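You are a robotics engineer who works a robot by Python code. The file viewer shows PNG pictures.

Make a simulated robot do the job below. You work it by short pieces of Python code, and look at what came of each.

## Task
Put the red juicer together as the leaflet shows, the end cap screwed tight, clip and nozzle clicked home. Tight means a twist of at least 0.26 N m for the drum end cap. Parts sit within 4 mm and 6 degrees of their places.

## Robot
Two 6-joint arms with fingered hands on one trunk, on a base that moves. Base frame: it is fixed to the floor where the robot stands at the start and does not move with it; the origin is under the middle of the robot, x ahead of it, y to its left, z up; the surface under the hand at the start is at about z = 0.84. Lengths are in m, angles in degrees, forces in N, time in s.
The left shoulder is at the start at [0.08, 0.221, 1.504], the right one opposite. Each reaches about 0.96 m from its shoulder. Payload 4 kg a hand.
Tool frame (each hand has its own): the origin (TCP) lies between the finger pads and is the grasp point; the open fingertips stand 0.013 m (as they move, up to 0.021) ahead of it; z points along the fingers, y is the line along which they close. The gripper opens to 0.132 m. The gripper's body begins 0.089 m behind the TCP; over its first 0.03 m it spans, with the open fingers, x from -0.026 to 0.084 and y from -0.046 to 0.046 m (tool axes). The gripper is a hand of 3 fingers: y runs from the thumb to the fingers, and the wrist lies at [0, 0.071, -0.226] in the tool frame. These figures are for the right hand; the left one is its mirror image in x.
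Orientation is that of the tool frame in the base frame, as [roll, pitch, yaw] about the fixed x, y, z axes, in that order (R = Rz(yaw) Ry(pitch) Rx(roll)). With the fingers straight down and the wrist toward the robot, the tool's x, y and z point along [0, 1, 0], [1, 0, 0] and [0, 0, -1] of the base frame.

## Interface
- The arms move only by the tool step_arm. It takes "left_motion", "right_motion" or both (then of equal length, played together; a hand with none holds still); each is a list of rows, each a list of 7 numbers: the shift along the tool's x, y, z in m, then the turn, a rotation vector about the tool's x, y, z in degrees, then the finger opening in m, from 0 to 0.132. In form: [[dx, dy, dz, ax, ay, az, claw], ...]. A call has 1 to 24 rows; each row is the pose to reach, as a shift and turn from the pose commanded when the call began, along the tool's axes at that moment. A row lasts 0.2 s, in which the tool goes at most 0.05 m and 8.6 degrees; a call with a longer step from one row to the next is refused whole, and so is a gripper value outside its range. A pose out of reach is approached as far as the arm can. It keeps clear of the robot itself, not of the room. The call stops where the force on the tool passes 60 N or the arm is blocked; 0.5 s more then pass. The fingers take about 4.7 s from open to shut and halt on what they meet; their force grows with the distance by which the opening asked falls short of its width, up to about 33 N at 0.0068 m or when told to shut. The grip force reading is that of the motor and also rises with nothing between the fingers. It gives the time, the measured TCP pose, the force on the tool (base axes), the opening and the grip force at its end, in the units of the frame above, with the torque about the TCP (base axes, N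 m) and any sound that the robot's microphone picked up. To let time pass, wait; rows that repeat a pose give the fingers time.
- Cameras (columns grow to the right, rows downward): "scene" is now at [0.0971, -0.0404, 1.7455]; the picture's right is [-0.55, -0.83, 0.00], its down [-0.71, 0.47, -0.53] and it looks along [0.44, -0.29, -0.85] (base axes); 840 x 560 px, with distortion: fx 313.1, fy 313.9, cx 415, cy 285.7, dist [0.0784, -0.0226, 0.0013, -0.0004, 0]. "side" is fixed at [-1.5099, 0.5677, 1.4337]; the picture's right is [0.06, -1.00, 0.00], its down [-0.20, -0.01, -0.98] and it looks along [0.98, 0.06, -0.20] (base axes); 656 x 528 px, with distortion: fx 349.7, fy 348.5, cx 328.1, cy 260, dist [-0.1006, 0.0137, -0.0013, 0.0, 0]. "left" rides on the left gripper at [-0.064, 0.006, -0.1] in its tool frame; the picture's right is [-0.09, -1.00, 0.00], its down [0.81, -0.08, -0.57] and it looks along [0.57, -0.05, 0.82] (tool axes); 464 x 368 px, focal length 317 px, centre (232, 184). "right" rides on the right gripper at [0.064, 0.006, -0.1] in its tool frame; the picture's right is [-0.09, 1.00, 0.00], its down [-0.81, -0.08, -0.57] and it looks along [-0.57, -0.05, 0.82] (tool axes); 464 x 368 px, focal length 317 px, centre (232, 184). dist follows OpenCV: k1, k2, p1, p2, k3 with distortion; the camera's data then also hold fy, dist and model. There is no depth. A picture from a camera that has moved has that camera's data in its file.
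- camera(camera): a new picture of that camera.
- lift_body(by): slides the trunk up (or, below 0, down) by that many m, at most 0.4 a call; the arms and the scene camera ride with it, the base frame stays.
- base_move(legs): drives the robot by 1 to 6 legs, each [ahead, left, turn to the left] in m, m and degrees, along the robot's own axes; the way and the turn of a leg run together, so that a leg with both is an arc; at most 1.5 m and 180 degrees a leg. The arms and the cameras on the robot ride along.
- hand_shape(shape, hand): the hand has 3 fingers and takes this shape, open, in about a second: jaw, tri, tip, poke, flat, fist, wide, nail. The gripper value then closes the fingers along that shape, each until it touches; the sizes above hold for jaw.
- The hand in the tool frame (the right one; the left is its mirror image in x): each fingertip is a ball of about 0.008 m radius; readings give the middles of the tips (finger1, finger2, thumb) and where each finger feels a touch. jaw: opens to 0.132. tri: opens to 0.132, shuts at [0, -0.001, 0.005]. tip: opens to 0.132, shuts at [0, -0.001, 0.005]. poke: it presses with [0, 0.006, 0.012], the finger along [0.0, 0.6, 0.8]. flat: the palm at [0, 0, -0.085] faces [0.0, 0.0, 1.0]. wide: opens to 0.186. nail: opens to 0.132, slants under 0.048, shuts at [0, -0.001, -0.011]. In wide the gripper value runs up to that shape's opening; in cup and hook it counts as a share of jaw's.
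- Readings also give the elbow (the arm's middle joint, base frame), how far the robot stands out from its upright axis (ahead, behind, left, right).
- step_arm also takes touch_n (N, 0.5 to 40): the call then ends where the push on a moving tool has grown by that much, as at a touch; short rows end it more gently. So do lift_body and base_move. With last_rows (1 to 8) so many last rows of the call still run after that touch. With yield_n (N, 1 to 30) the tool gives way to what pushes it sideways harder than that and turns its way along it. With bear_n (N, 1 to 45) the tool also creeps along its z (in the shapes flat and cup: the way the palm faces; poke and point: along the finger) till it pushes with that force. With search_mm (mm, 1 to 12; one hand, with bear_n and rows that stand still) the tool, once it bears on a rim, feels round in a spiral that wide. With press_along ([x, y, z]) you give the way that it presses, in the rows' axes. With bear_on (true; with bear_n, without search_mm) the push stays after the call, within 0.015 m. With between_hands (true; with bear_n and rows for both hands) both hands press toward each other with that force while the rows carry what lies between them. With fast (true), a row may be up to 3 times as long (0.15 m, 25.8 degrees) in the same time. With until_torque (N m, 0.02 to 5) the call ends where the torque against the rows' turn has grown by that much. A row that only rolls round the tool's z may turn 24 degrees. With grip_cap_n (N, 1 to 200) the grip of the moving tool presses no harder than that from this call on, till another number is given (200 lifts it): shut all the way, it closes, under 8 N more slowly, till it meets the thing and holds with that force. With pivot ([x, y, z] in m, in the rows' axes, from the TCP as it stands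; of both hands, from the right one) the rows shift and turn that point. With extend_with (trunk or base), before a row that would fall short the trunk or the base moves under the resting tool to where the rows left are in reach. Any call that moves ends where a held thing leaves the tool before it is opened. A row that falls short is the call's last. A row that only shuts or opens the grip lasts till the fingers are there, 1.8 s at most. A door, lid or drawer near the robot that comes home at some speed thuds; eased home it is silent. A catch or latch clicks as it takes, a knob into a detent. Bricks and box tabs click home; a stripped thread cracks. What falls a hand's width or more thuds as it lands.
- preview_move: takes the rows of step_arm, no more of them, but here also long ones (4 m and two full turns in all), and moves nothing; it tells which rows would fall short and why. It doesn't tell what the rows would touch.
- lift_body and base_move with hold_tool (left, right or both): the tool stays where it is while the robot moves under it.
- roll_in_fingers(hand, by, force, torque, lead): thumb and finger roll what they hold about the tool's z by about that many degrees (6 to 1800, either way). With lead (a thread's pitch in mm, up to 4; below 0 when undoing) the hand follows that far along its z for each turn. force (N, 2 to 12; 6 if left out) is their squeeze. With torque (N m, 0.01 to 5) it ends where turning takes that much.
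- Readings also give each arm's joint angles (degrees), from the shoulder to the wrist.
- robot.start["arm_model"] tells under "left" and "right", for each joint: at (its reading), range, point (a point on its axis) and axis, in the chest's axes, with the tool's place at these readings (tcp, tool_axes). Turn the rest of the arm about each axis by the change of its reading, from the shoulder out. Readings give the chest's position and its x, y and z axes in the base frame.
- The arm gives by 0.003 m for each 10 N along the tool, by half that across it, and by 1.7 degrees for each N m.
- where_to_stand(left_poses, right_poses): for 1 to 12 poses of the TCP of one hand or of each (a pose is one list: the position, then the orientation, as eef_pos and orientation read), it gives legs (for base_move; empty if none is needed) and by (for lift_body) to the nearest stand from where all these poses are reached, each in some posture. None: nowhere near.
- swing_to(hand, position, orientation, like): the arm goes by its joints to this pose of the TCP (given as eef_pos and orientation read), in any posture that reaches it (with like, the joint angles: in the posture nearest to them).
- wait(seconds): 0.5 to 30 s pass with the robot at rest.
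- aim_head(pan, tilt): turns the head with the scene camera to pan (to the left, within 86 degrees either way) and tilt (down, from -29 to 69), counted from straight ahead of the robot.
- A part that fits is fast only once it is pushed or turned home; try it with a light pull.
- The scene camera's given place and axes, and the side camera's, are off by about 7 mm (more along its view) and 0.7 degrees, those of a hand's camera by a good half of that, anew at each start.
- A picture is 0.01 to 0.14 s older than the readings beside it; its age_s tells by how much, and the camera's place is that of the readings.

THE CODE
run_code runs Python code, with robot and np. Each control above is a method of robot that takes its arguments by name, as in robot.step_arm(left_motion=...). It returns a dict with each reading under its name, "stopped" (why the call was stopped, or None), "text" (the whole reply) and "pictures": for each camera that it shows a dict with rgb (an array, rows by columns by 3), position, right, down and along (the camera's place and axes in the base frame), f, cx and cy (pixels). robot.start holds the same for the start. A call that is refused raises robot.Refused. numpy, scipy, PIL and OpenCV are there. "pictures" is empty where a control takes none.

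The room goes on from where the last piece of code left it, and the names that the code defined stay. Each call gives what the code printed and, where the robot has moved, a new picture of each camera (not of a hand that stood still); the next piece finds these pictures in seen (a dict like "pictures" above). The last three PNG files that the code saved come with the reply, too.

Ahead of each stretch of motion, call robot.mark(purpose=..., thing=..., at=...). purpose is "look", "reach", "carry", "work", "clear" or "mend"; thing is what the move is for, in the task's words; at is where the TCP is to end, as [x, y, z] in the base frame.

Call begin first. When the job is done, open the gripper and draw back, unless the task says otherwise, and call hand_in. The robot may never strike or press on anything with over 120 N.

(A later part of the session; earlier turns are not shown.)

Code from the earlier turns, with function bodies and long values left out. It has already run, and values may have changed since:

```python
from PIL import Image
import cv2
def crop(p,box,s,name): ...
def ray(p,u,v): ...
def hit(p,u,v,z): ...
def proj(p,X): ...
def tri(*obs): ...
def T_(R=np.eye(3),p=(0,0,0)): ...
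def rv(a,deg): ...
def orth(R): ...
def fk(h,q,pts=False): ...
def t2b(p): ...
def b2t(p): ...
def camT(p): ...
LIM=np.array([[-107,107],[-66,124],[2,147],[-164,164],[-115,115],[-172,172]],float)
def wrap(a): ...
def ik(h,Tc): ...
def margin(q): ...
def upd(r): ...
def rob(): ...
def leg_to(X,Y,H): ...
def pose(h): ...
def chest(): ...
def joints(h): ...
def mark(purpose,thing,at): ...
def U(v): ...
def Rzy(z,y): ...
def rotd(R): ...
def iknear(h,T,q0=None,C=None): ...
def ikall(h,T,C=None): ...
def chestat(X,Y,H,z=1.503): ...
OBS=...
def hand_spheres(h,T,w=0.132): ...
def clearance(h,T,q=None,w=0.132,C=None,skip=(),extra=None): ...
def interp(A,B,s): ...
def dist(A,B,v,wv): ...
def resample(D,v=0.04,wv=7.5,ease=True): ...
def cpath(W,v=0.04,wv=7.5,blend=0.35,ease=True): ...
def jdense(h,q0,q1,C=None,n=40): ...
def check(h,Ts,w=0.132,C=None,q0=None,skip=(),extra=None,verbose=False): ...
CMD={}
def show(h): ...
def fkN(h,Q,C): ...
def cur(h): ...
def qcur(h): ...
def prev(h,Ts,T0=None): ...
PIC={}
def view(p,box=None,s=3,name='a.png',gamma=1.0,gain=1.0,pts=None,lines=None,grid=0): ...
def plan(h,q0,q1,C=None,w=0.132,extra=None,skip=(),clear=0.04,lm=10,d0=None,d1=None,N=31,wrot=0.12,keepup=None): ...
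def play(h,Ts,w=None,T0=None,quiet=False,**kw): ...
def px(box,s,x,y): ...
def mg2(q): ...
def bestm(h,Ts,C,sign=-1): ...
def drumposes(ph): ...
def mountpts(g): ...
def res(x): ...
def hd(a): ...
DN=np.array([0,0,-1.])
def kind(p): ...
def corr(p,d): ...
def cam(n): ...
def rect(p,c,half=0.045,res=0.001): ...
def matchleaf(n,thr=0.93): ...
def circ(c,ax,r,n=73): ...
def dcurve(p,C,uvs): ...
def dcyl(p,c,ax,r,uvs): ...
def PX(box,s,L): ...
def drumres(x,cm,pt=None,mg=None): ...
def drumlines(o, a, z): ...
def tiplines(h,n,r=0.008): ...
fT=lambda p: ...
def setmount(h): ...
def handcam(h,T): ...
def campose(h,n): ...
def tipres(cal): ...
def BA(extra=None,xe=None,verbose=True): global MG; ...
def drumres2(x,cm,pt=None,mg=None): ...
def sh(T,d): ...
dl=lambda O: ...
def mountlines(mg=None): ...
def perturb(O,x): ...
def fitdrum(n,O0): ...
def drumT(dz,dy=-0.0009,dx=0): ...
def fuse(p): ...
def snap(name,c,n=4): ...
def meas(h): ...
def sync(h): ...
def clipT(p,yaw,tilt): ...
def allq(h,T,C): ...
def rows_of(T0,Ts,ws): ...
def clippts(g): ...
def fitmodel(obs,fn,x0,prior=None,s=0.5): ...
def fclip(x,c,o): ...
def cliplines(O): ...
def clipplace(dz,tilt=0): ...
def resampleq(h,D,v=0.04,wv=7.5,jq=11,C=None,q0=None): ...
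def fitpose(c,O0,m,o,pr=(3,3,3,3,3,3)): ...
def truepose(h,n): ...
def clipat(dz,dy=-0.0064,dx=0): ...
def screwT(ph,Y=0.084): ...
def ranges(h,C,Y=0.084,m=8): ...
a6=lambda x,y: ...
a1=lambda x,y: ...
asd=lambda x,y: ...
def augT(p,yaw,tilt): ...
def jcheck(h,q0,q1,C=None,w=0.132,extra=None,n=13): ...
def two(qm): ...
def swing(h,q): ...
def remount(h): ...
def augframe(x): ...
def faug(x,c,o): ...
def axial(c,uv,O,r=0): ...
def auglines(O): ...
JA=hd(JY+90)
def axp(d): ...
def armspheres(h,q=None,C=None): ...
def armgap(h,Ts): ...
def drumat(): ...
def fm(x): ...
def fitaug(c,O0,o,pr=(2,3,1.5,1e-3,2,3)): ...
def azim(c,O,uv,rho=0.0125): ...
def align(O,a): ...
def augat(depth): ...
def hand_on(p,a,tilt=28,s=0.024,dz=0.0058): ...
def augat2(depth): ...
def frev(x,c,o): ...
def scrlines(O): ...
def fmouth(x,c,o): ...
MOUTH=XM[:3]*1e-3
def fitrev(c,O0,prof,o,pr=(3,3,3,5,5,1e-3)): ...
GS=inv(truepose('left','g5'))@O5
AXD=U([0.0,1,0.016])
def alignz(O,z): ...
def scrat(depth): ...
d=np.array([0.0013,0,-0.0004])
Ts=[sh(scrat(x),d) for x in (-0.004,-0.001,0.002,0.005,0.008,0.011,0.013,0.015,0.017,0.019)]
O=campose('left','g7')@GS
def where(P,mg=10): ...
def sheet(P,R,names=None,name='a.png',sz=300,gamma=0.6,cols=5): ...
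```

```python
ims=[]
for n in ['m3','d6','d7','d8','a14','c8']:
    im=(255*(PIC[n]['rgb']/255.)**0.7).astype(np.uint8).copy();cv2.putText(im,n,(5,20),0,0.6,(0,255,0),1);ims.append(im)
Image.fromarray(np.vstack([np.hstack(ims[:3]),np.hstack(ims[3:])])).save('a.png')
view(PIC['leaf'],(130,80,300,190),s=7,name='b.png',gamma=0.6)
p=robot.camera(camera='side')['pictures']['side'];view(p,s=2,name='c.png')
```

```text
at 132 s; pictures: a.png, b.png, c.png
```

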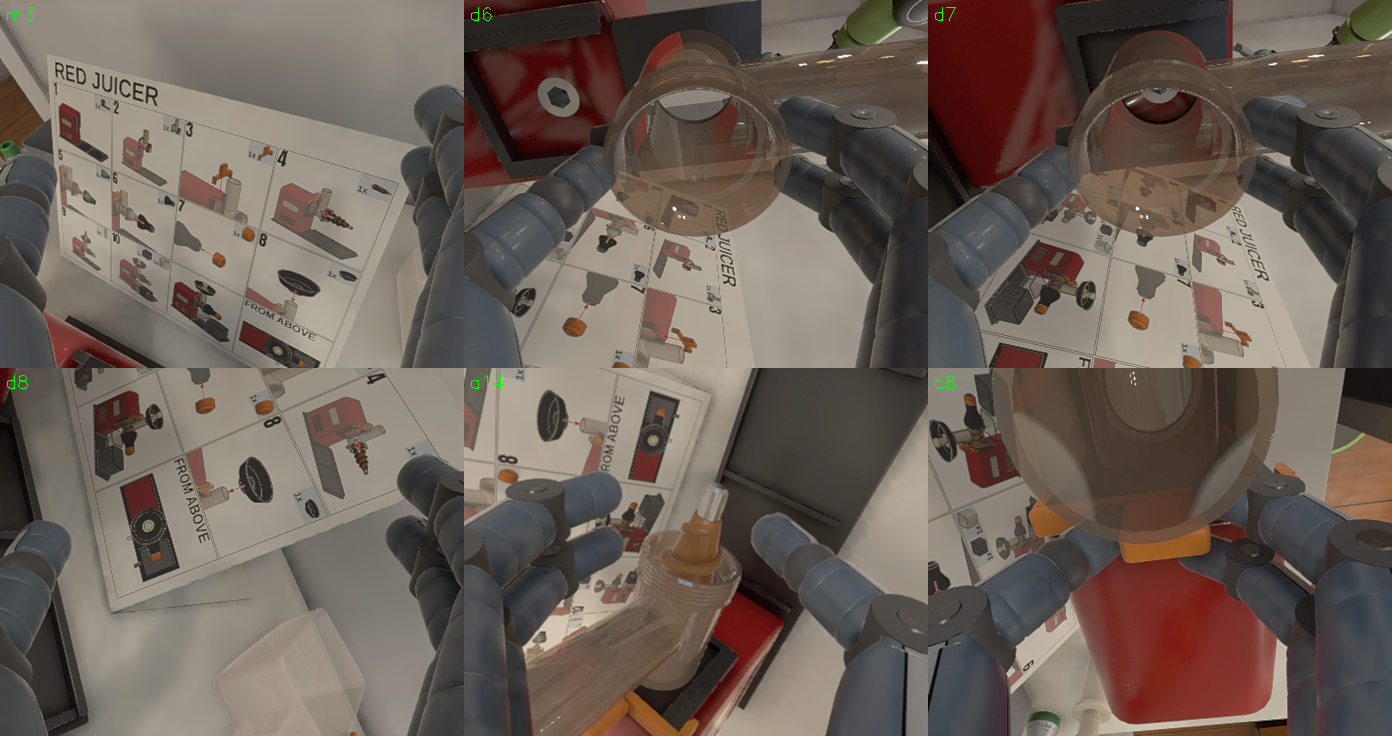

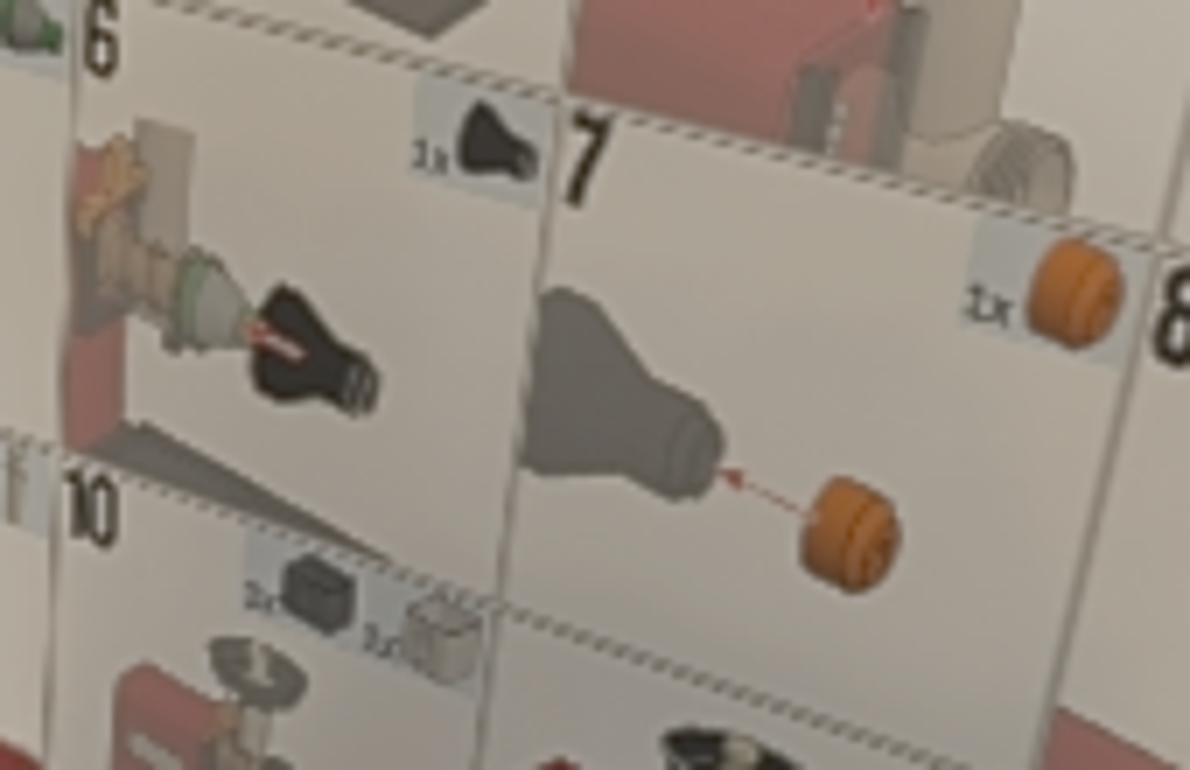

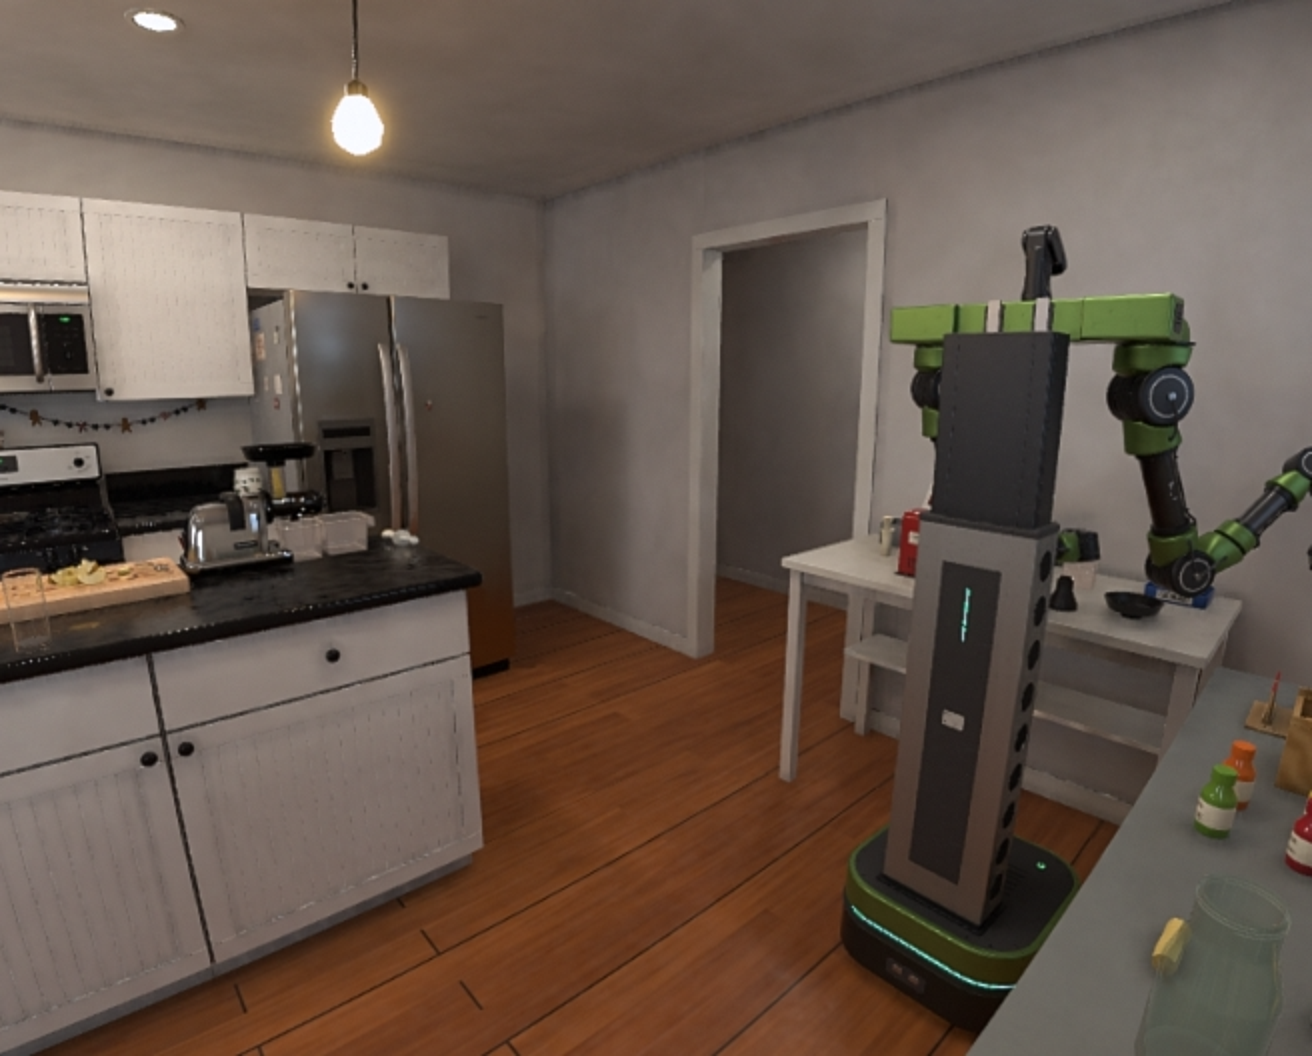

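```python
sheet([0.666,0.537,0.905],0.085,name='a.png',sz=260,cols=6)
print(LIM)
```

```text
[[-107.  107.]
 [ -66.  124.]
 [   2.  147.]
 [-164.  164.]
 [-115.  115.]
 [-172.  172.]]
at 132 s; pictures: a.png
```

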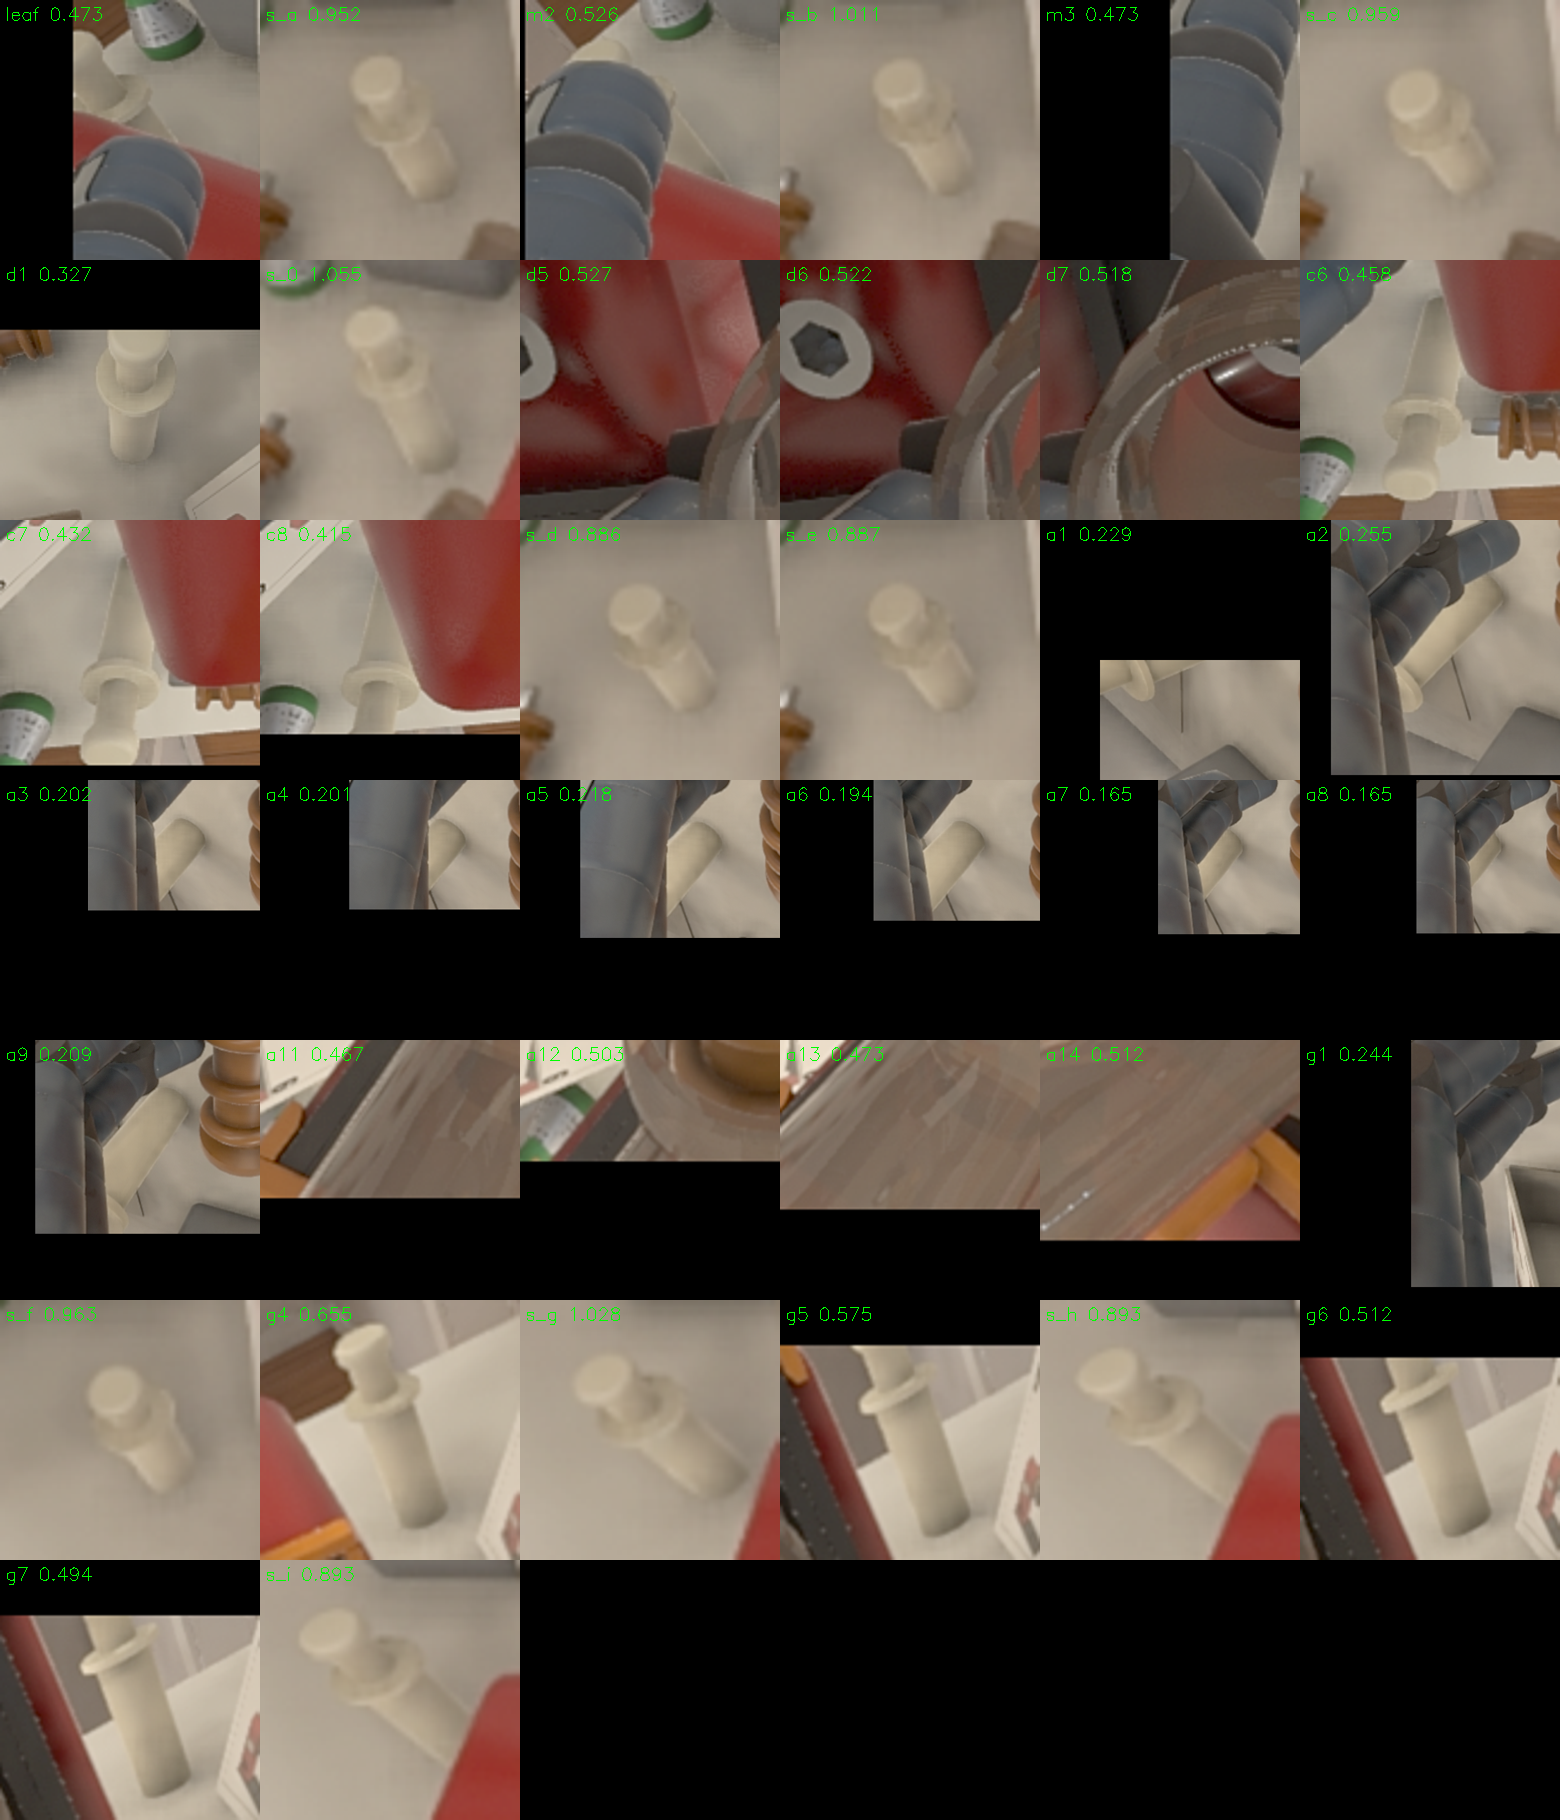

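```python
def Rhp(head,pitch,roll=0):
    z=hd(head)*np.cos(np.radians(pitch))+DN*np.sin(np.radians(pitch));y=hd(head+90)
    return rv(z,roll)@Rzy(z,y)
for cz in (1.42,1.58):
  C=chestat(0.068,-0.093,-1.2,cz)
  for pit in (30,45,60):
    for head in (0,20,40):
        print(cz,pit,head,allq('left',T_(Rhp(head,pit),[0.666,0.537,0.95]),C),allq('left',T_(Rhp(head,pit),[0.543,0.182,1.26]),C),allq('left',T_(Rhp(head,pit),[0.543,0.182,1.14]),C))
C=chest();res=[];q0=joints('left')
for X in (0.38,0.41,0.44,0.47):
  for Y in (0.18,0.22,0.26,0.3):
    for Z in (1.0,1.04,1.08,1.12):
      for head in (-20,-10,0,10,20):
        for pit in (0,15,30,45):
          for roll in (0,30,60,90,-30,-60,-90):
            T=T_(Rhp(head,pit,roll),[X,Y,Z]);c=handcam('left',T)
            uv=proj(c,[[0.543,0.15,0.993],[0.543,0.04,0.993]])
            if not((uv[:,0]>50).all() and (uv[:,0]<414).all() and (uv[:,1]>40).all() and (uv[:,1]<330).all()): continue
            qs=[q for q in ikall('left',T,C) if q[4]<0 and margin(q)>12]
            if not qs: continue
            q=qs[0];cl=clearance('left',T,q,0.06)
            if cl[0]<0.03: continue
            d=U(np.array([0.543,0.11,0.993])-c['position'])
            res.append((np.abs(q-q0).sum().round(),X,Y,Z,head,pit,roll,q.round(0),uv.round(0).tolist(),d.round(2)))
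res.sort(key=lambda a:a[0]);print(len(res))
for r_ in res[:25]: print(r_)
```

```text
1.42 30 0 [[58, 34, 51, 66, -98, 11], [58, 34, 51, -114, 98, -169]] [] [[34, -12, 145, 65, -96, 65], [34, -12, 145, -115, 96, -115]]
1.42 30 20 [[54, 21, 72, 67, -79, 28], [54, 21, 72, -113, 79, -152]] [] []
1.42 30 40 [[48, 13, 83, 58, -57, 44], [48, 13, 83, -122, 57, -136]] [] []
1.42 45 0 [[55, 37, 53, 57, -102, 26], [55, 37, 53, -123, 102, -154]] [] [[30, -1, 145, 61, -110, 85], [30, -1, 145, -119, 110, -95]]
1.42 45 20 [[52, 26, 72, 56, -87, 44], [52, 26, 72, -124, 87, -136]] [] []
1.42 45 40 [[47, 19, 82, 48, -69, 62], [47, 19, 82, -132, 69, -118]] [] []
1.42 60 0 [[51, 43, 48, 47, -105, 36], [51, 43, 48, -133, 105, -144]] [] []
1.42 60 20 [[50, 34, 65, 49, -94, 56], [50, 34, 65, -131, 94, -124]] [] [[19, 6, 145, 43, -113, 112], [19, 6, 145, -137, 113, -68]]
1.42 60 40 [[47, 27, 75, 44, -81, 75], [47, 27, 75, -136, 81, -105]] [] []
1.58 30 0 [] [[34, -17, 141, 64, -93, 57], [34, -17, 141, -116, 93, -123]] [[34, -23, 124, 65, -83, 36], [34, -23, 124, -115, 83, -144]]
1.58 30 20 [] [[18, -24, 146, 41, -67, 73], [18, -24, 146, -139, 67, -107]] [[18, -30, 129, 51, -51, 54], [18, -30, 129, -129, 51, -126]]
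1.58 30 40 [[48, 22, 42, 83, -46, 5]] [[-3, -23, 145, 0, -55, 111]] [[-3, -29, 128, 0, -32, 111]]
1.58 45 0 [] [[30, -6, 141, 59, -105, 77], [30, -6, 141, -121, 105, -103]] [[30, -16, 127, 56, -92, 57], [30, -16, 127, -124, 92, -123]]
1.58 45 20 [[52, 39, 21, 64, -67, 10], [52, 39, 21, -116, 67, -170]] [[18, -12, 147, 38, -88, 91], [18, -12, 147, -142, 88, -89]] [[18, -22, 132, 41, -69, 75], [18, -22, 132, -139, 69, -105]]
1.58 45 40 [[47, 24, 47, 63, -52, 34], [47, 24, 47, -117, 52, -146]] [] [[3, -23, 132, 13, -53, 109]]
1.58 60 0 [] [] [[26, -8, 126, 50, -104, 74], [26, -8, 126, -130, 104, -106]]
1.58 60 20 [] [[19, 0, 143, 41, -106, 106], [19, 0, 143, -139, 106, -74]] [[19, -13, 131, 39, -87, 90], [19, -13, 131, -141, 87, -90]]
1.58 60 40 [[47, 32, 40, 52, -60, 51], [47, 32, 40, -128, 60, -129]] [[9, -2, 145, 20, -97, 122], [9, -2, 145, -160, 97, -58]] [[9, -15, 132, 21, -74, 113], [9, -15, 132, -159, 74, -67]]
582
(np.float64(355.0), 0.38, 0.18, 1.0, 20, 0, -90, array([ -44.,  -47.,  106., -136.,  -93.,  -52.]), [[216.0, 163.0], [207.0, 272.0]], array([ 0.95, -0.33, -0.  ]))
(np.float64(368.0), 0.44, 0.3, 1.08, -20, 45, -90, array([ 70., -13., 134.,  85., -91., 121.]), [[265.0, 173.0], [272.0, 232.0]], array([ 0.43, -0.79, -0.44]))
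(np.float64(372.0), 0.41, 0.18, 1.0, 20, 0, -90, array([ -22.,  -44.,  106., -148.,  -79.,  -38.]), [[215.0, 170.0], [206.0, 290.0]], array([ 0.93, -0.36, -0.  ]))
(np.float64(374.0), 0.38, 0.18, 1.04, 20, 0, -90, array([ -44.,  -50.,  115., -136.,  -89.,  -55.]), [[171.0, 159.0], [166.0, 270.0]], array([ 0.94, -0.32, -0.14]))
(np.float64(382.0), 0.41, 0.3, 1.04, -20, 45, -90, array([ 76., -17., 130.,  88., -96., 113.]), [[317.0, 173.0], [313.0, 233.0]], array([ 0.52, -0.79, -0.32]))
(np.float64(384.0), 0.41, 0.3, 1.0, -20, 45, -90, array([ 76., -19., 125.,  87., -96., 105.]), [[355.0, 193.0], [342.0, 252.0]], array([ 0.54, -0.82, -0.22]))
(np.float64(386.0), 0.38, 0.18, 1.0, 20, 15, -90, array([ -64.,  -52.,  119., -115.,  -96.,  -67.]), [[257.0, 168.0], [235.0, 276.0]], array([ 0.94, -0.33, -0.09]))
(np.float64(388.0), 0.47, 0.3, 1.12, -20, 30, -90, array([ 68., -13., 130.,  98., -83., 117.]), [[172.0, 174.0], [192.0, 228.0]], array([ 0.38, -0.79, -0.48]))
(np.float64(389.0), 0.41, 0.18, 1.0, 20, 15, -90, array([ -30.,  -49.,  119., -130.,  -68.,  -52.]), [[252.0, 174.0], [228.0, 292.0]], array([ 0.93, -0.36, -0.1 ]))
(np.float64(390.0), 0.41, 0.18, 1.04, 20, 0, -90, array([ -22.,  -47.,  114., -147.,  -74.,  -41.]), [[165.0, 166.0], [161.0, 288.0]], array([ 0.92, -0.36, -0.15]))
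(np.float64(391.0), 0.44, 0.3, 1.08, -10, 45, -60, array([  69.,  -13.,  135.,   87., -100.,  100.]), [[316.0, 179.0], [351.0, 238.0]], array([ 0.42, -0.75, -0.51]))
(np.float64(392.0), 0.38, 0.18, 1.08, 20, 0, -90, array([ -44.,  -53.,  123., -136.,  -86.,  -58.]), [[125.0, 155.0], [125.0, 267.0]], array([ 0.91, -0.31, -0.26]))
(np.float64(392.0), 0.41, 0.26, 1.04, -20, 45, -90, array([ 73., -24., 135.,  86., -94., 111.]), [[319.0, 142.0], [314.0, 214.0]], array([ 0.57, -0.74, -0.36]))
(np.float64(394.0), 0.41, 0.26, 1.0, -20, 45, -90, array([ 73., -25., 129.,  86., -93., 104.]), [[362.0, 161.0], [346.0, 234.0]], array([ 0.59, -0.77, -0.24]))
(np.float64(394.0), 0.44, 0.3, 1.12, -20, 30, -90, array([ 74., -14., 132., 101., -88., 118.]), [[189.0, 154.0], [205.0, 211.0]], array([ 0.45, -0.76, -0.47]))
(np.float64(396.0), 0.44, 0.3, 1.08, -20, 30, -90, array([ 74., -16., 126., 101., -89., 110.]), [[221.0, 167.0], [231.0, 223.0]], array([ 0.47, -0.8 , -0.37]))
(np.float64(396.0), 0.47, 0.3, 1.12, -20, 30, -60, array([  68.,   -7.,  126.,  103., -100.,   96.]), [[235.0, 186.0], [282.0, 226.0]], array([ 0.34, -0.76, -0.56]))
(np.float64(397.0), 0.41, 0.3, 1.04, -10, 45, -90, array([ 76., -23., 135.,  84., -87., 112.]), [[299.0, 204.0], [289.0, 267.0]], array([ 0.56, -0.76, -0.32]))
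(np.float64(398.0), 0.41, 0.3, 1.12, -20, 30, -90, array([ 81., -16., 133., 104., -94., 119.]), [[204.0, 136.0], [217.0, 194.0]], array([ 0.51, -0.73, -0.45]))
(np.float64(399.0), 0.44, 0.18, 1.04, 20, 0, -90, array([ -14.,  -43.,  113., -152.,  -68.,  -36.]), [[157.0, 175.0], [154.0, 309.0]], array([ 0.9 , -0.4 , -0.17]))
(np.float64(400.0), 0.38, 0.3, 1.04, -20, 45, -90, array([  83.,  -18.,  131.,   90., -102.,  112.]), [[335.0, 155.0], [327.0, 217.0]], array([ 0.58, -0.75, -0.31]))
(np.float64(400.0), 0.41, 0.3, 1.08, -20, 30, -90, array([ 81., -18., 127., 103., -95., 111.]), [[236.0, 147.0], [242.0, 205.0]], array([ 0.53, -0.77, -0.36]))
(np.float64(400.0), 0.47, 0.26, 1.12, -20, 30, -60, array([ 64., -12., 132., 101., -98.,  95.]), [[212.0, 167.0], [267.0, 214.0]], array([ 0.37, -0.7 , -0.61]))
(np.float64(401.0), 0.38, 0.3, 1.0, -20, 45, -90, array([  83.,  -20.,  125.,   89., -102.,  105.]), [[372.0, 173.0], [356.0, 234.0]], array([ 0.6 , -0.78, -0.21]))
(np.float64(401.0), 0.41, 0.3, 1.0, -10, 45, -90, array([ 76., -25., 129.,  84., -86., 104.]), [[335.0, 226.0], [317.0, 288.0]], array([ 0.58, -0.79, -0.22]))
at 132 s; pictures: none, as the robot has not moved
```

```python
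OBS.pop('augtip',None);OBS['screen']=([0.525,0.083,0.975],[0.561,0.105,1.01]);OBS['screen2']=([0.513,0.105,0.963],[0.573,0.135,1.023])
T0=sync('left');print(T0[:3,3])
TB=sh(T0,-U([-0.005,1,0.016])*0.028)
TWL=T_(Rhp(-5,42,-58),[0.44,0.30,1.08]);print(allq('left',TWL,chest()),proj(handcam('left',TWL),[[0.543,0.15,0.993],[0.543,0.04,0.993]]))
qB=iknear('left',TB,joints('left'));qW=[q for q in ikall('left',TWL) if q[4]<0][0];print(qB,qW)
D=plan('left',qB,qW,w=0.05,clear=0.045,d0=[-0.7,-0.7,0.1])
TsL=resampleq('left',[T0,interp(T0,TB,0.5)]+D,v=0.04,wv=7.5)
check('left',TsL,0.05,verbose=True)
```

```text
[0.5451 0.0882 0.9901]
[[70, -16, 136, 87, -96, 96], [70, -16, 136, -93, 96, -84]] [[309.6058 194.8219]
 [344.4011 256.967 ]]
[-39.22    11.2223  78.5451 -70.138  -96.8344 153.0792] [ 69.7682 -16.337  136.0481  86.8017 -96.2536  96.0387]
0 [0.5456 0.0686 0.9894] [-38.  10.  80. -70. -96. 153.] (0.0049, 'screen', 1)
1 [0.5355 0.0521 0.989 ] [-40.  10.  83. -66. -98. 154.] (0.0187, 'screen', 1)
2 [0.5217 0.0421 0.9886] [ -41.    9.   90.  -60. -101.  154.] (0.0306, 'screen', 1)
3 [0.5079 0.035  0.9864] [ -42.    8.   96.  -54. -102.  155.] (0.0409, 'screen', 2)
4 [0.4942 0.0319 0.9817] [ -42.    6.  102.  -48. -104.  155.] (0.0471, 'cap', 8)
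5 [0.4802 0.0322 0.9743] [ -41.    4.  107.  -41. -104.  156.] (0.0464, 'cap', 8)
6 [0.4657 0.0345 0.9643] [ -39.    1.  112.  -34. -105.  158.] (0.0447, 'cap', 8)
7 [0.4504 0.0374 0.9527] [ -36.   -1.  116.  -26. -105.  159.] (0.0426, 'cap', 8)
8 [0.4343 0.04   0.9407] [ -33.   -4.  119.  -18. -105.  160.] (0.0415, 'cap', 8)
9 [0.418  0.0421 0.9293] [ -29.   -6.  120.  -10. -104.  161.] (0.0427, 'screen', 14)
10 [0.4024 0.0441 0.9195] [ -25.   -8.  122.   -3. -104.  162.] (0.0365, 'screen', 14)
11 [0.3884 0.0469 0.9118] [ -20.   -9.  122.    5. -105.  162.] (0.0373, 'screen2', 14)
12 [0.3768 0.0513 0.9065] [ -14.  -11.  122.   12. -105.  162.] (0.0353, 'screen2', 14)
13 [0.3688 0.0582 0.9036] [  -7.  -12.  122.   19. -105.  161.] (0.0362, 'table', 2)
14 [0.3649 0.0687 0.9032] [   0.  -13.  122.   26. -105.  159.] (0.0375, 'table', 2)
15 [0.365  0.083  0.9049] [   9.  -14.  122.   32. -105.  157.] (0.0364, 'drum', 16)
16 [0.368  0.1004 0.9085] [  17.  -14.  122.   38. -105.  154.] (0.0392, 'motor', 14)
17 [0.3726 0.1199 0.9136] [  26.  -15.  122.   44. -105.  152.] (0.0318, 'motor', 16)
18 [0.3777 0.1404 0.9203] [  34.  -15.  122.   49. -105.  149.] (0.034, 'motor', 16)
19 [0.3828 0.1613 0.9288] [  42.  -15.  122.   55. -105.  146.] (0.033, 'motor', 13)
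20 [0.3877 0.182  0.939 ] [  49.  -14.  122.   61. -105.  143.] (0.0414, 'motor', 13)
21 [0.3921 0.2022 0.951 ] [  55.  -14.  121.   67. -105.  140.] (0.0426, 'motor', 5)
22 [0.396  0.2213 0.9648] [  61.  -13.  120.   73. -105.  136.] (0.0406, 'motor', 5)
23 [0.3997 0.2389 0.9797] [  65.  -13.  120.   79. -105.  133.] (0.0419, 'motor', 5)
24 [0.4035 0.2543 0.9953] [  69.  -12.  120.   85. -105.  129.] (0.0429, 'motor', 2)
25 [0.4083 0.267  1.0104] [  71.  -12.  121.   89. -104.  124.] (0.04, 'motor', 2)
26 [0.4143 0.2766 1.0242] [  72.  -12.  123.   91. -103.  119.] (0.0359, 'motor', 2)
27 [0.4209 0.2836 1.0367] [  72.  -13.  125.   91. -102.  114.] (0.0333, 'motor', 2)
28 [0.4276 0.2889 1.0485] [  72.  -14.  128.   91. -100.  109.] (0.0341, 'motor', 2)
29 [0.4336 0.2933 1.0606] [ 71. -15. 131.  90. -99. 104.] (0.0384, 'motor', 2)
30 [0.4388 0.297  1.0737] [ 70. -16. 134.  88. -97.  98.] (0.0444, 'motor', 1)
31 [0.4411 0.2987 1.0808] [ 70. -16. 136.  87. -96.  96.] (0.0443, 'motor', 1)
rows 32 margin (10.0, 11) clear (0.0049, 'screen', 1, 0) max joint step 8.7 end [ 70. -16. 136.  87. -96.  96.]
at 132 s; pictures: none, as the robot has not moved
```

```python
for cz in (1.42,1.47,1.52,1.55,1.58):
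    C=chestat(0.066,-0.095,-1.1,cz)
    print(cz,ranges('right',C,0.075),ranges('right',C,0.0))
    print('   q',[allq('right',screwT(ph,0.075),C) for ph in (-45,0,60,120,160)])
    for nm,P in (('cap',[0.515,-0.092,0.905]),('noz',[0.712,-0.246,0.86]),('hop',[0.555,-0.255,0.88]),('hopP',[0.543,0.182,1.17])):
        print('   ',nm,[(a,bestm('right',[T_(Rzy(DN,hd(a)),P)],C,1)) for a in range(0,360,30)])
```

```text
1.42 {'A': [[-90, -10], [10, 150], [230, 270]], 'B': [[-90, 150], [230, 270]]} {'A': [[-90, -10], [10, 120], [250, 270]], 'B': [[-90, 120], [250, 270]]}
   q [[[-26, 4, 75, 140, -51, 98], [-26, 4, 75, -40, 51, -82]], [[-27, -1, 89, -85, 24, -5]], [[-25, 4, 94, 42, -58, -90], [-25, 4, 94, -138, 58, 90]], [[-22, 14, 81, 56, -95, -51], [-22, 14, 81, -124, 95, 129]], [[-21, 20, 66, 75, -108, -24], [-21, 20, 66, -105, 108, 156]]]
    cap [(0, -23.8), (30, -29.3), (60, -24.4), (90, -11.7), (120, 4.8), (150, 21.3), (180, 7.2), (210, -15.2), (240, 5.9), (270, 20.7), (300, 5.9), (330, -10.7)]
    noz [(0, -99), (30, -99), (60, 7.9), (90, 18.1), (120, 22.8), (150, 12.0), (180, -9.8), (210, 2.9), (240, 19.1), (270, 24.2), (300, 11.7), (330, -3.5)]
    hop [(0, -26.2), (30, -24.0), (60, -13.2), (90, 2.6), (120, 20.5), (150, 12.1), (180, -8.8), (210, 1.3), (240, 18.1), (270, 12.6), (300, -4.6), (330, -18.7)]
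    hopP [(0, -19.4), (30, -27.2), (60, -28.2), (90, -23.4), (120, -11.9), (150, 1.5), (180, 13.1), (210, -1.0), (240, -9.5), (270, 10.6), (300, 6.6), (330, -6.5)]
1.47 {'A': [[-90, 0], [20, 160], [270, 270]], 'B': [[-90, 160], [270, 270]]} {'A': [[-90, 0], [20, 140], [260, 270]], 'B': [[-90, 140], [260, 270]]}
   q [[[-26, 7, 61, 144, -59, 91], [-26, 7, 61, -36, 59, -89]], [[-27, 1, 78, 113, -26, 154], [-27, 1, 78, -67, 26, -26]], [[-25, 4, 85, 46, -52, -97], [-25, 4, 85, -134, 52, 83]], [[-22, 15, 71, 56, -90, -58], [-22, 15, 71, -124, 90, 122]], [[-21, 22, 54, 72, -105, -34], [-21, 22, 54, -108, 105, 146]]]
    cap [(0, -16.4), (30, -21.2), (60, -17.0), (90, -5.3), (120, 10.8), (150, 21.3), (180, 8.2), (210, -15.2), (240, 6.9), (270, 20.8), (300, 12.0), (330, -4.4)]
    noz [(0, -99), (30, -99), (60, -99), (90, 10.0), (120, 24.1), (150, 14.2), (180, -9.1), (210, 4.9), (240, 21.0), (270, 19.1), (300, -7.0), (330, -99)]
    hop [(0, -18.0), (30, -16.1), (60, -6.3), (90, 8.8), (120, 23.2), (150, 13.3), (180, -8.3), (210, 2.4), (240, 18.9), (270, 18.9), (300, 1.8), (330, -11.4)]
    hopP [(0, -15.3), (30, -21.7), (60, -22.1), (90, -18.9), (120, -8.3), (150, 5.3), (180, 16.8), (210, -1.0), (240, -9.5), (270, 10.3), (300, 10.6), (330, -2.9)]
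1.52 {'A': [[-50, 10], [30, 150]], 'B': [[-50, 150]]} {'A': [[-60, 0], [30, 150]], 'B': [[-60, 150]]}
   q [[[-26, 14, 42, 147, -69, 83], [-26, 14, 42, -33, 69, -97]], [[-27, 4, 65, 128, -31, 137], [-27, 4, 65, -52, 31, -43]], [[-25, 6, 75, 52, -46, -106], [-25, 6, 75, -128, 46, 74]], [[-22, 17, 59, 56, -84, -66], [-22, 17, 59, -124, 84, 114]], [[-21, 29, 33, 69, -101, -47], [-21, 29, 33, -111, 101, 133]]]
    cap [(0, -8.4), (30, -15.3), (60, -8.9), (90, 1.6), (120, 17.2), (150, 22.0), (180, 9.7), (210, -15.1), (240, 8.5), (270, 21.6), (300, 18.3), (330, 2.5)]
    noz [(0, -99), (30, -99), (60, -99), (90, -99), (120, 10.5), (150, 18.1), (180, -7.7), (210, 8.2), (240, 18.4), (270, -5.6), (300, -99), (330, -99)]
    hop [(0, -10.3), (30, -7.6), (60, 1.1), (90, 15.4), (120, 23.7), (150, 15.1), (180, -7.4), (210, 4.2), (240, 20.3), (270, 24.2), (300, 8.6), (330, -3.4)]
    hopP [(0, -10.2), (30, -13.1), (60, -99), (90, -12.9), (120, -3.9), (150, 9.6), (180, 16.5), (210, -0.9), (240, -9.5), (270, 10.3), (300, 15.1), (330, 1.3)]
1.55 {'A': [[-30, 10], [30, 130]], 'B': [[-30, 130]]} {'A': [[-40, 10], [30, 150]], 'B': [[-40, 150]]}
   q [[], [[-27, 7, 56, 136, -35, 128], [-27, 7, 56, -44, 35, -52]], [[-25, 7, 67, 56, -43, -113], [-25, 7, 67, -124, 43, 67]], [[-22, 20, 49, 57, -81, -72], [-22, 20, 49, -123, 81, 108]], []]
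    cap [(0, -3.2), (30, -15.4), (60, -3.6), (90, 6.2), (120, 21.2), (150, 22.7), (180, 11.0), (210, -15.0), (240, 9.8), (270, 22.3), (300, 22.3), (330, 7.0)]
    noz [(0, -99), (30, -99), (60, -99), (90, -99), (120, -99), (150, 13.6), (180, -6.3), (210, 11.9), (240, 5.1), (270, -99), (300, -99), (330, -99)]
    hop [(0, -10.7), (30, -2.8), (60, 6.0), (90, 19.6), (120, 24.3), (150, 16.6), (180, -6.7), (210, 5.6), (240, 21.5), (270, 24.3), (300, 13.1), (330, 1.8)]
    hopP [(0, -6.4), (30, -99), (60, -99), (90, -7.9), (120, -0.8), (150, 12.4), (180, 16.5), (210, -0.8), (240, -9.4), (270, 10.4), (300, 18.1), (330, 4.2)]
1.58 {'A': [[-10, 20], [40, 120]], 'B': [[-10, 120]]} {'A': [[-20, 10], [40, 130]], 'B': [[-20, 130]]}
   q [[], [[-27, 12, 43, 142, -41, 120], [-27, 12, 43, -38, 41, -60]], [[-25, 10, 58, 63, -40, -121], [-25, 10, 58, -117, 40, 59]], [[-22, 24, 36, 59, -76, -79], [-22, 24, 36, -121, 76, 101]], []]
    cap [(0, 2.3), (30, -15.4), (60, 1.3), (90, 11.1), (120, 23.4), (150, 23.7), (180, 12.7), (210, -14.9), (240, 11.5), (270, 23.4), (300, 23.7), (330, 11.9)]
    noz [(0, -99), (30, -99), (60, -99), (90, -99), (120, -99), (150, -6.7), (180, -3.0), (210, 3.1), (240, -99), (270, -99), (300, -99), (330, -99)]
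    hop [(0, -10.9), (30, -3.4), (60, 11.4), (90, 21.9), (120, 25.2), (150, 18.6), (180, -5.8), (210, 7.4), (240, 23.0), (270, 24.7), (300, 18.0), (330, 5.7)]
    hopP [(0, -1.6), (30, -99), (60, -99), (90, -99), (120, 2.8), (150, 15.5), (180, 16.6), (210, -0.5), (240, -9.3), (270, 10.6), (300, 21.2), (330, 7.5)]
at 132 s; pictures: none, as the robot has not moved
```

```python
T0=sync('left');TB=sh(T0,-U([0.0,1,0.016])*0.03)
mark('clear','green screen',TB[:3,3])
r=play('left',[T0,interp(T0,TB,0.35),TB],w=[0.044,0.048,0.05],grip_cap_n=200)
snap('g8','left');view(PIC['g8'],s=2,name='a.png',gamma=0.8)
upd(robot.lift_body(by=0.06));CMD.clear();show('left');print(chest()[:3,3])
qB=joints('left');TWL=T_(Rhp(-5,42,-58),[0.435,0.31,1.08])
qW=[q for q in ikall('left',TWL) if q[4]<0][0];print(qB,qW)
D=plan('left',qB,qW,w=0.05,clear=0.045)
TsL=resampleq('left',D,v=0.045,wv=8)
check('left',TsL,0.05,verbose=True)
```

```text
left t 134.3 stopped: None | p [0.5451 0.0574 0.9894] z [-0.022  0.999  0.045] y [-0.817 -0.044  0.575] | F [-0.5  0.1 -0.3] M [0.02 0.01 0.  ] w 0.0489 g 0.1 q [-39.8  11.   79.2 -70.4 -97.7 152.9]
   > left joints allow a turn about the tool's z of: [40.0, -20.0]
   err [ 0.  -0.8 -0.2] [0.03 0.02 0.03]
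left t 135.6 stopped: None | p [0.5453 0.0573 1.0501] z [-0.024  0.999  0.045] y [-0.817 -0.046  0.575] | F [ 0.7 -0.3  0.4] M [-0.02  0.02  0.05] w 0.0489 g 0.1 q [-39.8  10.9  79.1 -70.3 -97.7 153. ]
[ 0.0682 -0.0965  1.4793]
[-39.8  10.9  79.1 -70.3 -97.7 153. ] [ 71.738  -18.1443 126.8111  86.271  -97.3892  84.8298]
0 [0.53   0.0509 1.0461] [-41.  10.  82. -67. -99. 154.] (0.0233, 'screen', 2)
1 [0.5081 0.0402 1.0366] [ -43.    8.   88.  -60. -102.  156.] (0.032, 'screen', 2)
2 [0.4883 0.0368 1.0272] [ -43.    6.   94.  -54. -104.  157.] (0.0386, 'screen', 2)
3 [0.4712 0.0421 1.0177] [ -42.    3.  100.  -47. -105.  158.] (0.0429, 'screen', 2)
4 [0.4557 0.0546 1.0081] [ -39.    0.  106.  -40. -105.  160.] (0.0464, 'screen', 2)
5 [0.4401 0.0714 0.9984] [ -35.   -3.  112.  -33. -104.  161.] (0.0513, 'screen', 5)
6 [0.4234 0.0894 0.9884] [ -29.   -7.  116.  -26. -104.  161.] (0.0542, 'screen', 5)
7 [0.4057 0.1063 0.9784] [ -23.   -9.  119.  -19. -103.  162.] (0.0493, 'screen2', 14)
8 [0.3881 0.1212 0.9687] [ -16.  -12.  121.  -12. -103.  162.] (0.0399, 'drum', 14)
9 [0.3721 0.1343 0.9598] [  -8.  -13.  122.   -5. -104.  161.] (0.044, 'drum', 14)
10 [0.3597 0.1472 0.9527] [  -0.  -14.  122.    2. -104.  159.] (0.0382, 'motor', 14)
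11 [0.3534 0.162  0.9484] [  10.  -15.  122.   10. -104.  154.] (0.0351, 'motor', 14)
12 [0.3543 0.1792 0.9479] [  19.  -15.  122.   18. -105.  149.] (0.0398, 'motor', 14)
13 [0.3599 0.1972 0.9506] [  28.  -14.  122.   25. -105.  143.] (0.031, 'motor', 13)
14 [0.367  0.2146 0.9553] [  37.  -14.  122.   33. -105.  138.] (0.034, 'motor', 13)
15 [0.3742 0.2308 0.9614] [  44.  -13.  122.   41. -104.  133.] (0.0424, 'motor', 13)
16 [0.381  0.2456 0.9687] [  50.  -13.  121.   48. -104.  128.] (0.0482, 'motor', 8)
17 [0.3871 0.2589 0.9771] [  56.  -12.  120.   56. -105.  124.] (0.0456, 'motor', 5)
18 [0.3926 0.2709 0.9867] [  61.  -12.  119.   63. -105.  120.] (0.0445, 'motor', 5)
19 [0.3977 0.2815 0.9976] [  66.  -12.  118.   70. -105.  116.] (0.0445, 'motor', 5)
20 [0.4032 0.2907 1.0098] [  69.  -12.  117.   76. -105.  111.] (0.0438, 'motor', 2)
21 [0.4098 0.298  1.0233] [  72.  -13.  117.   81. -104.  106.] (0.0391, 'motor', 2)
22 [0.4176 0.303  1.038 ] [  72.  -14.  119.   85. -102.  100.] (0.0354, 'motor', 2)
23 [0.4255 0.3061 1.0538] [  72.  -16.  122.   86. -100.   94.] (0.0376, 'motor', 2)
24 [0.4329 0.3079 1.0713] [ 72. -17. 125.  86. -98.  88.] (0.0465, 'motor', 2)
25 [0.4362 0.3084 1.0808] [ 72. -18. 127.  87. -97.  85.] (0.0489, 'motor', 1)
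rows 26 margin (10.0, 7) clear (0.0233, 'screen', 2, 0) max joint step 9.9 end [ 72. -18. 127.  87. -97.  85.]
at 136 s; pictures: scene, right, left, side, a.png
```

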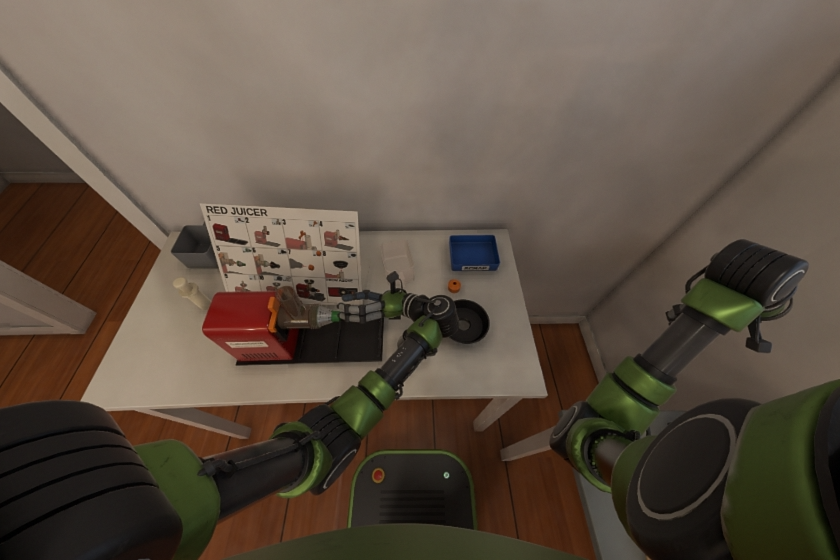

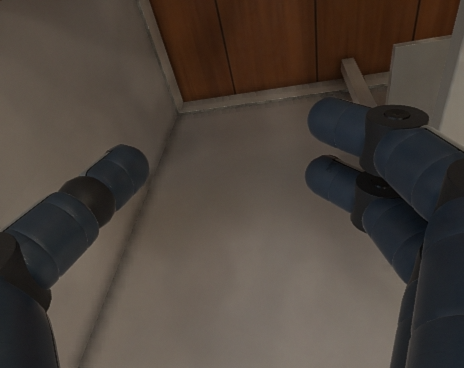

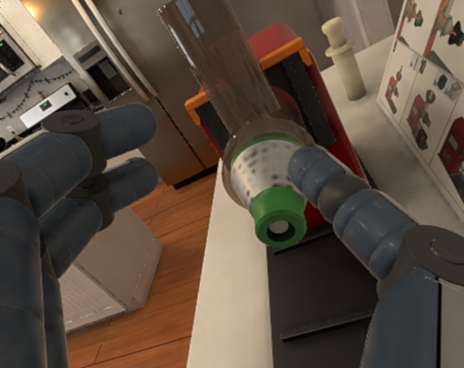

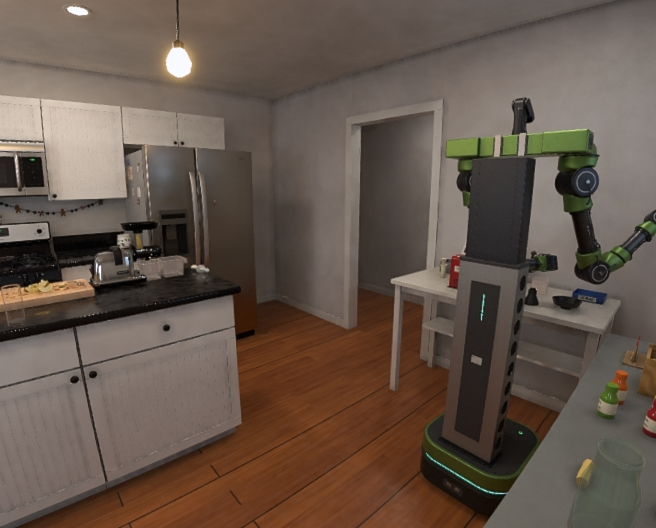

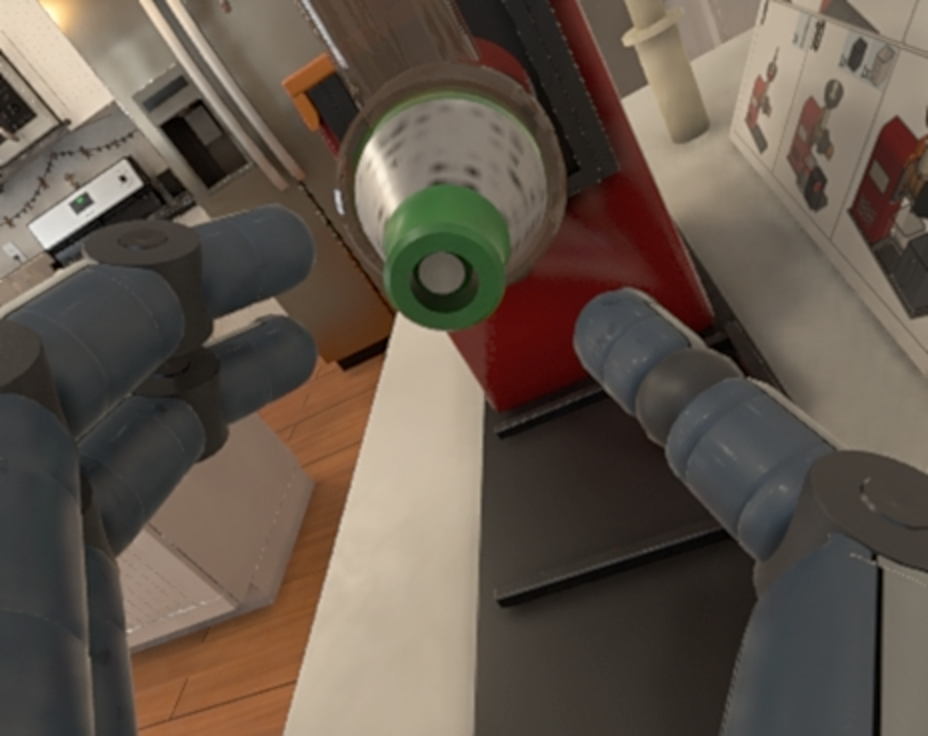

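```python
snap('g9','left')
D=plan('left',qB,qW,w=0.05,clear=0.06)
TsL=resampleq('left',D,v=0.045,wv=8)
q=check('left',TsL,0.05);print(min(clearance('left',T,None,0.05)[0] for T in TsL[3:]))
if q is not None:
    mark('clear','green screen',TWL[:3,3]);r=play('left',TsL,w=0.05)
    snap('s_j','scene');snap('w1','left');view(PIC['w1'],s=2,name='a.png',gamma=0.8)
```

```text
rows 27 margin (10.2, 11) clear (0.0245, 'screen', 2, 0) max joint step 10.4 end [ 72. -18. 127.  87. -97.  85.]
0.0419
left t 142.0 stopped: None | p [0.4357 0.3079 1.0806] z [ 0.746 -0.066 -0.663] y [-0.512  0.58  -0.634] | F [ 0.1  0.9 -0.4] M [ 0.01 -0.01  0.  ] w 0.0485 g 0.1 q [ 72.6 -18.8 127.5  86.7 -98.2  84.4]
   > left joints allow a turn about the tool's z of: [30.0, -70.0]
   err [-0.5 -0.5 -0.2] [ 0.17 -0.12 -0.07]
at 142 s; pictures: scene, left, side, a.png
```

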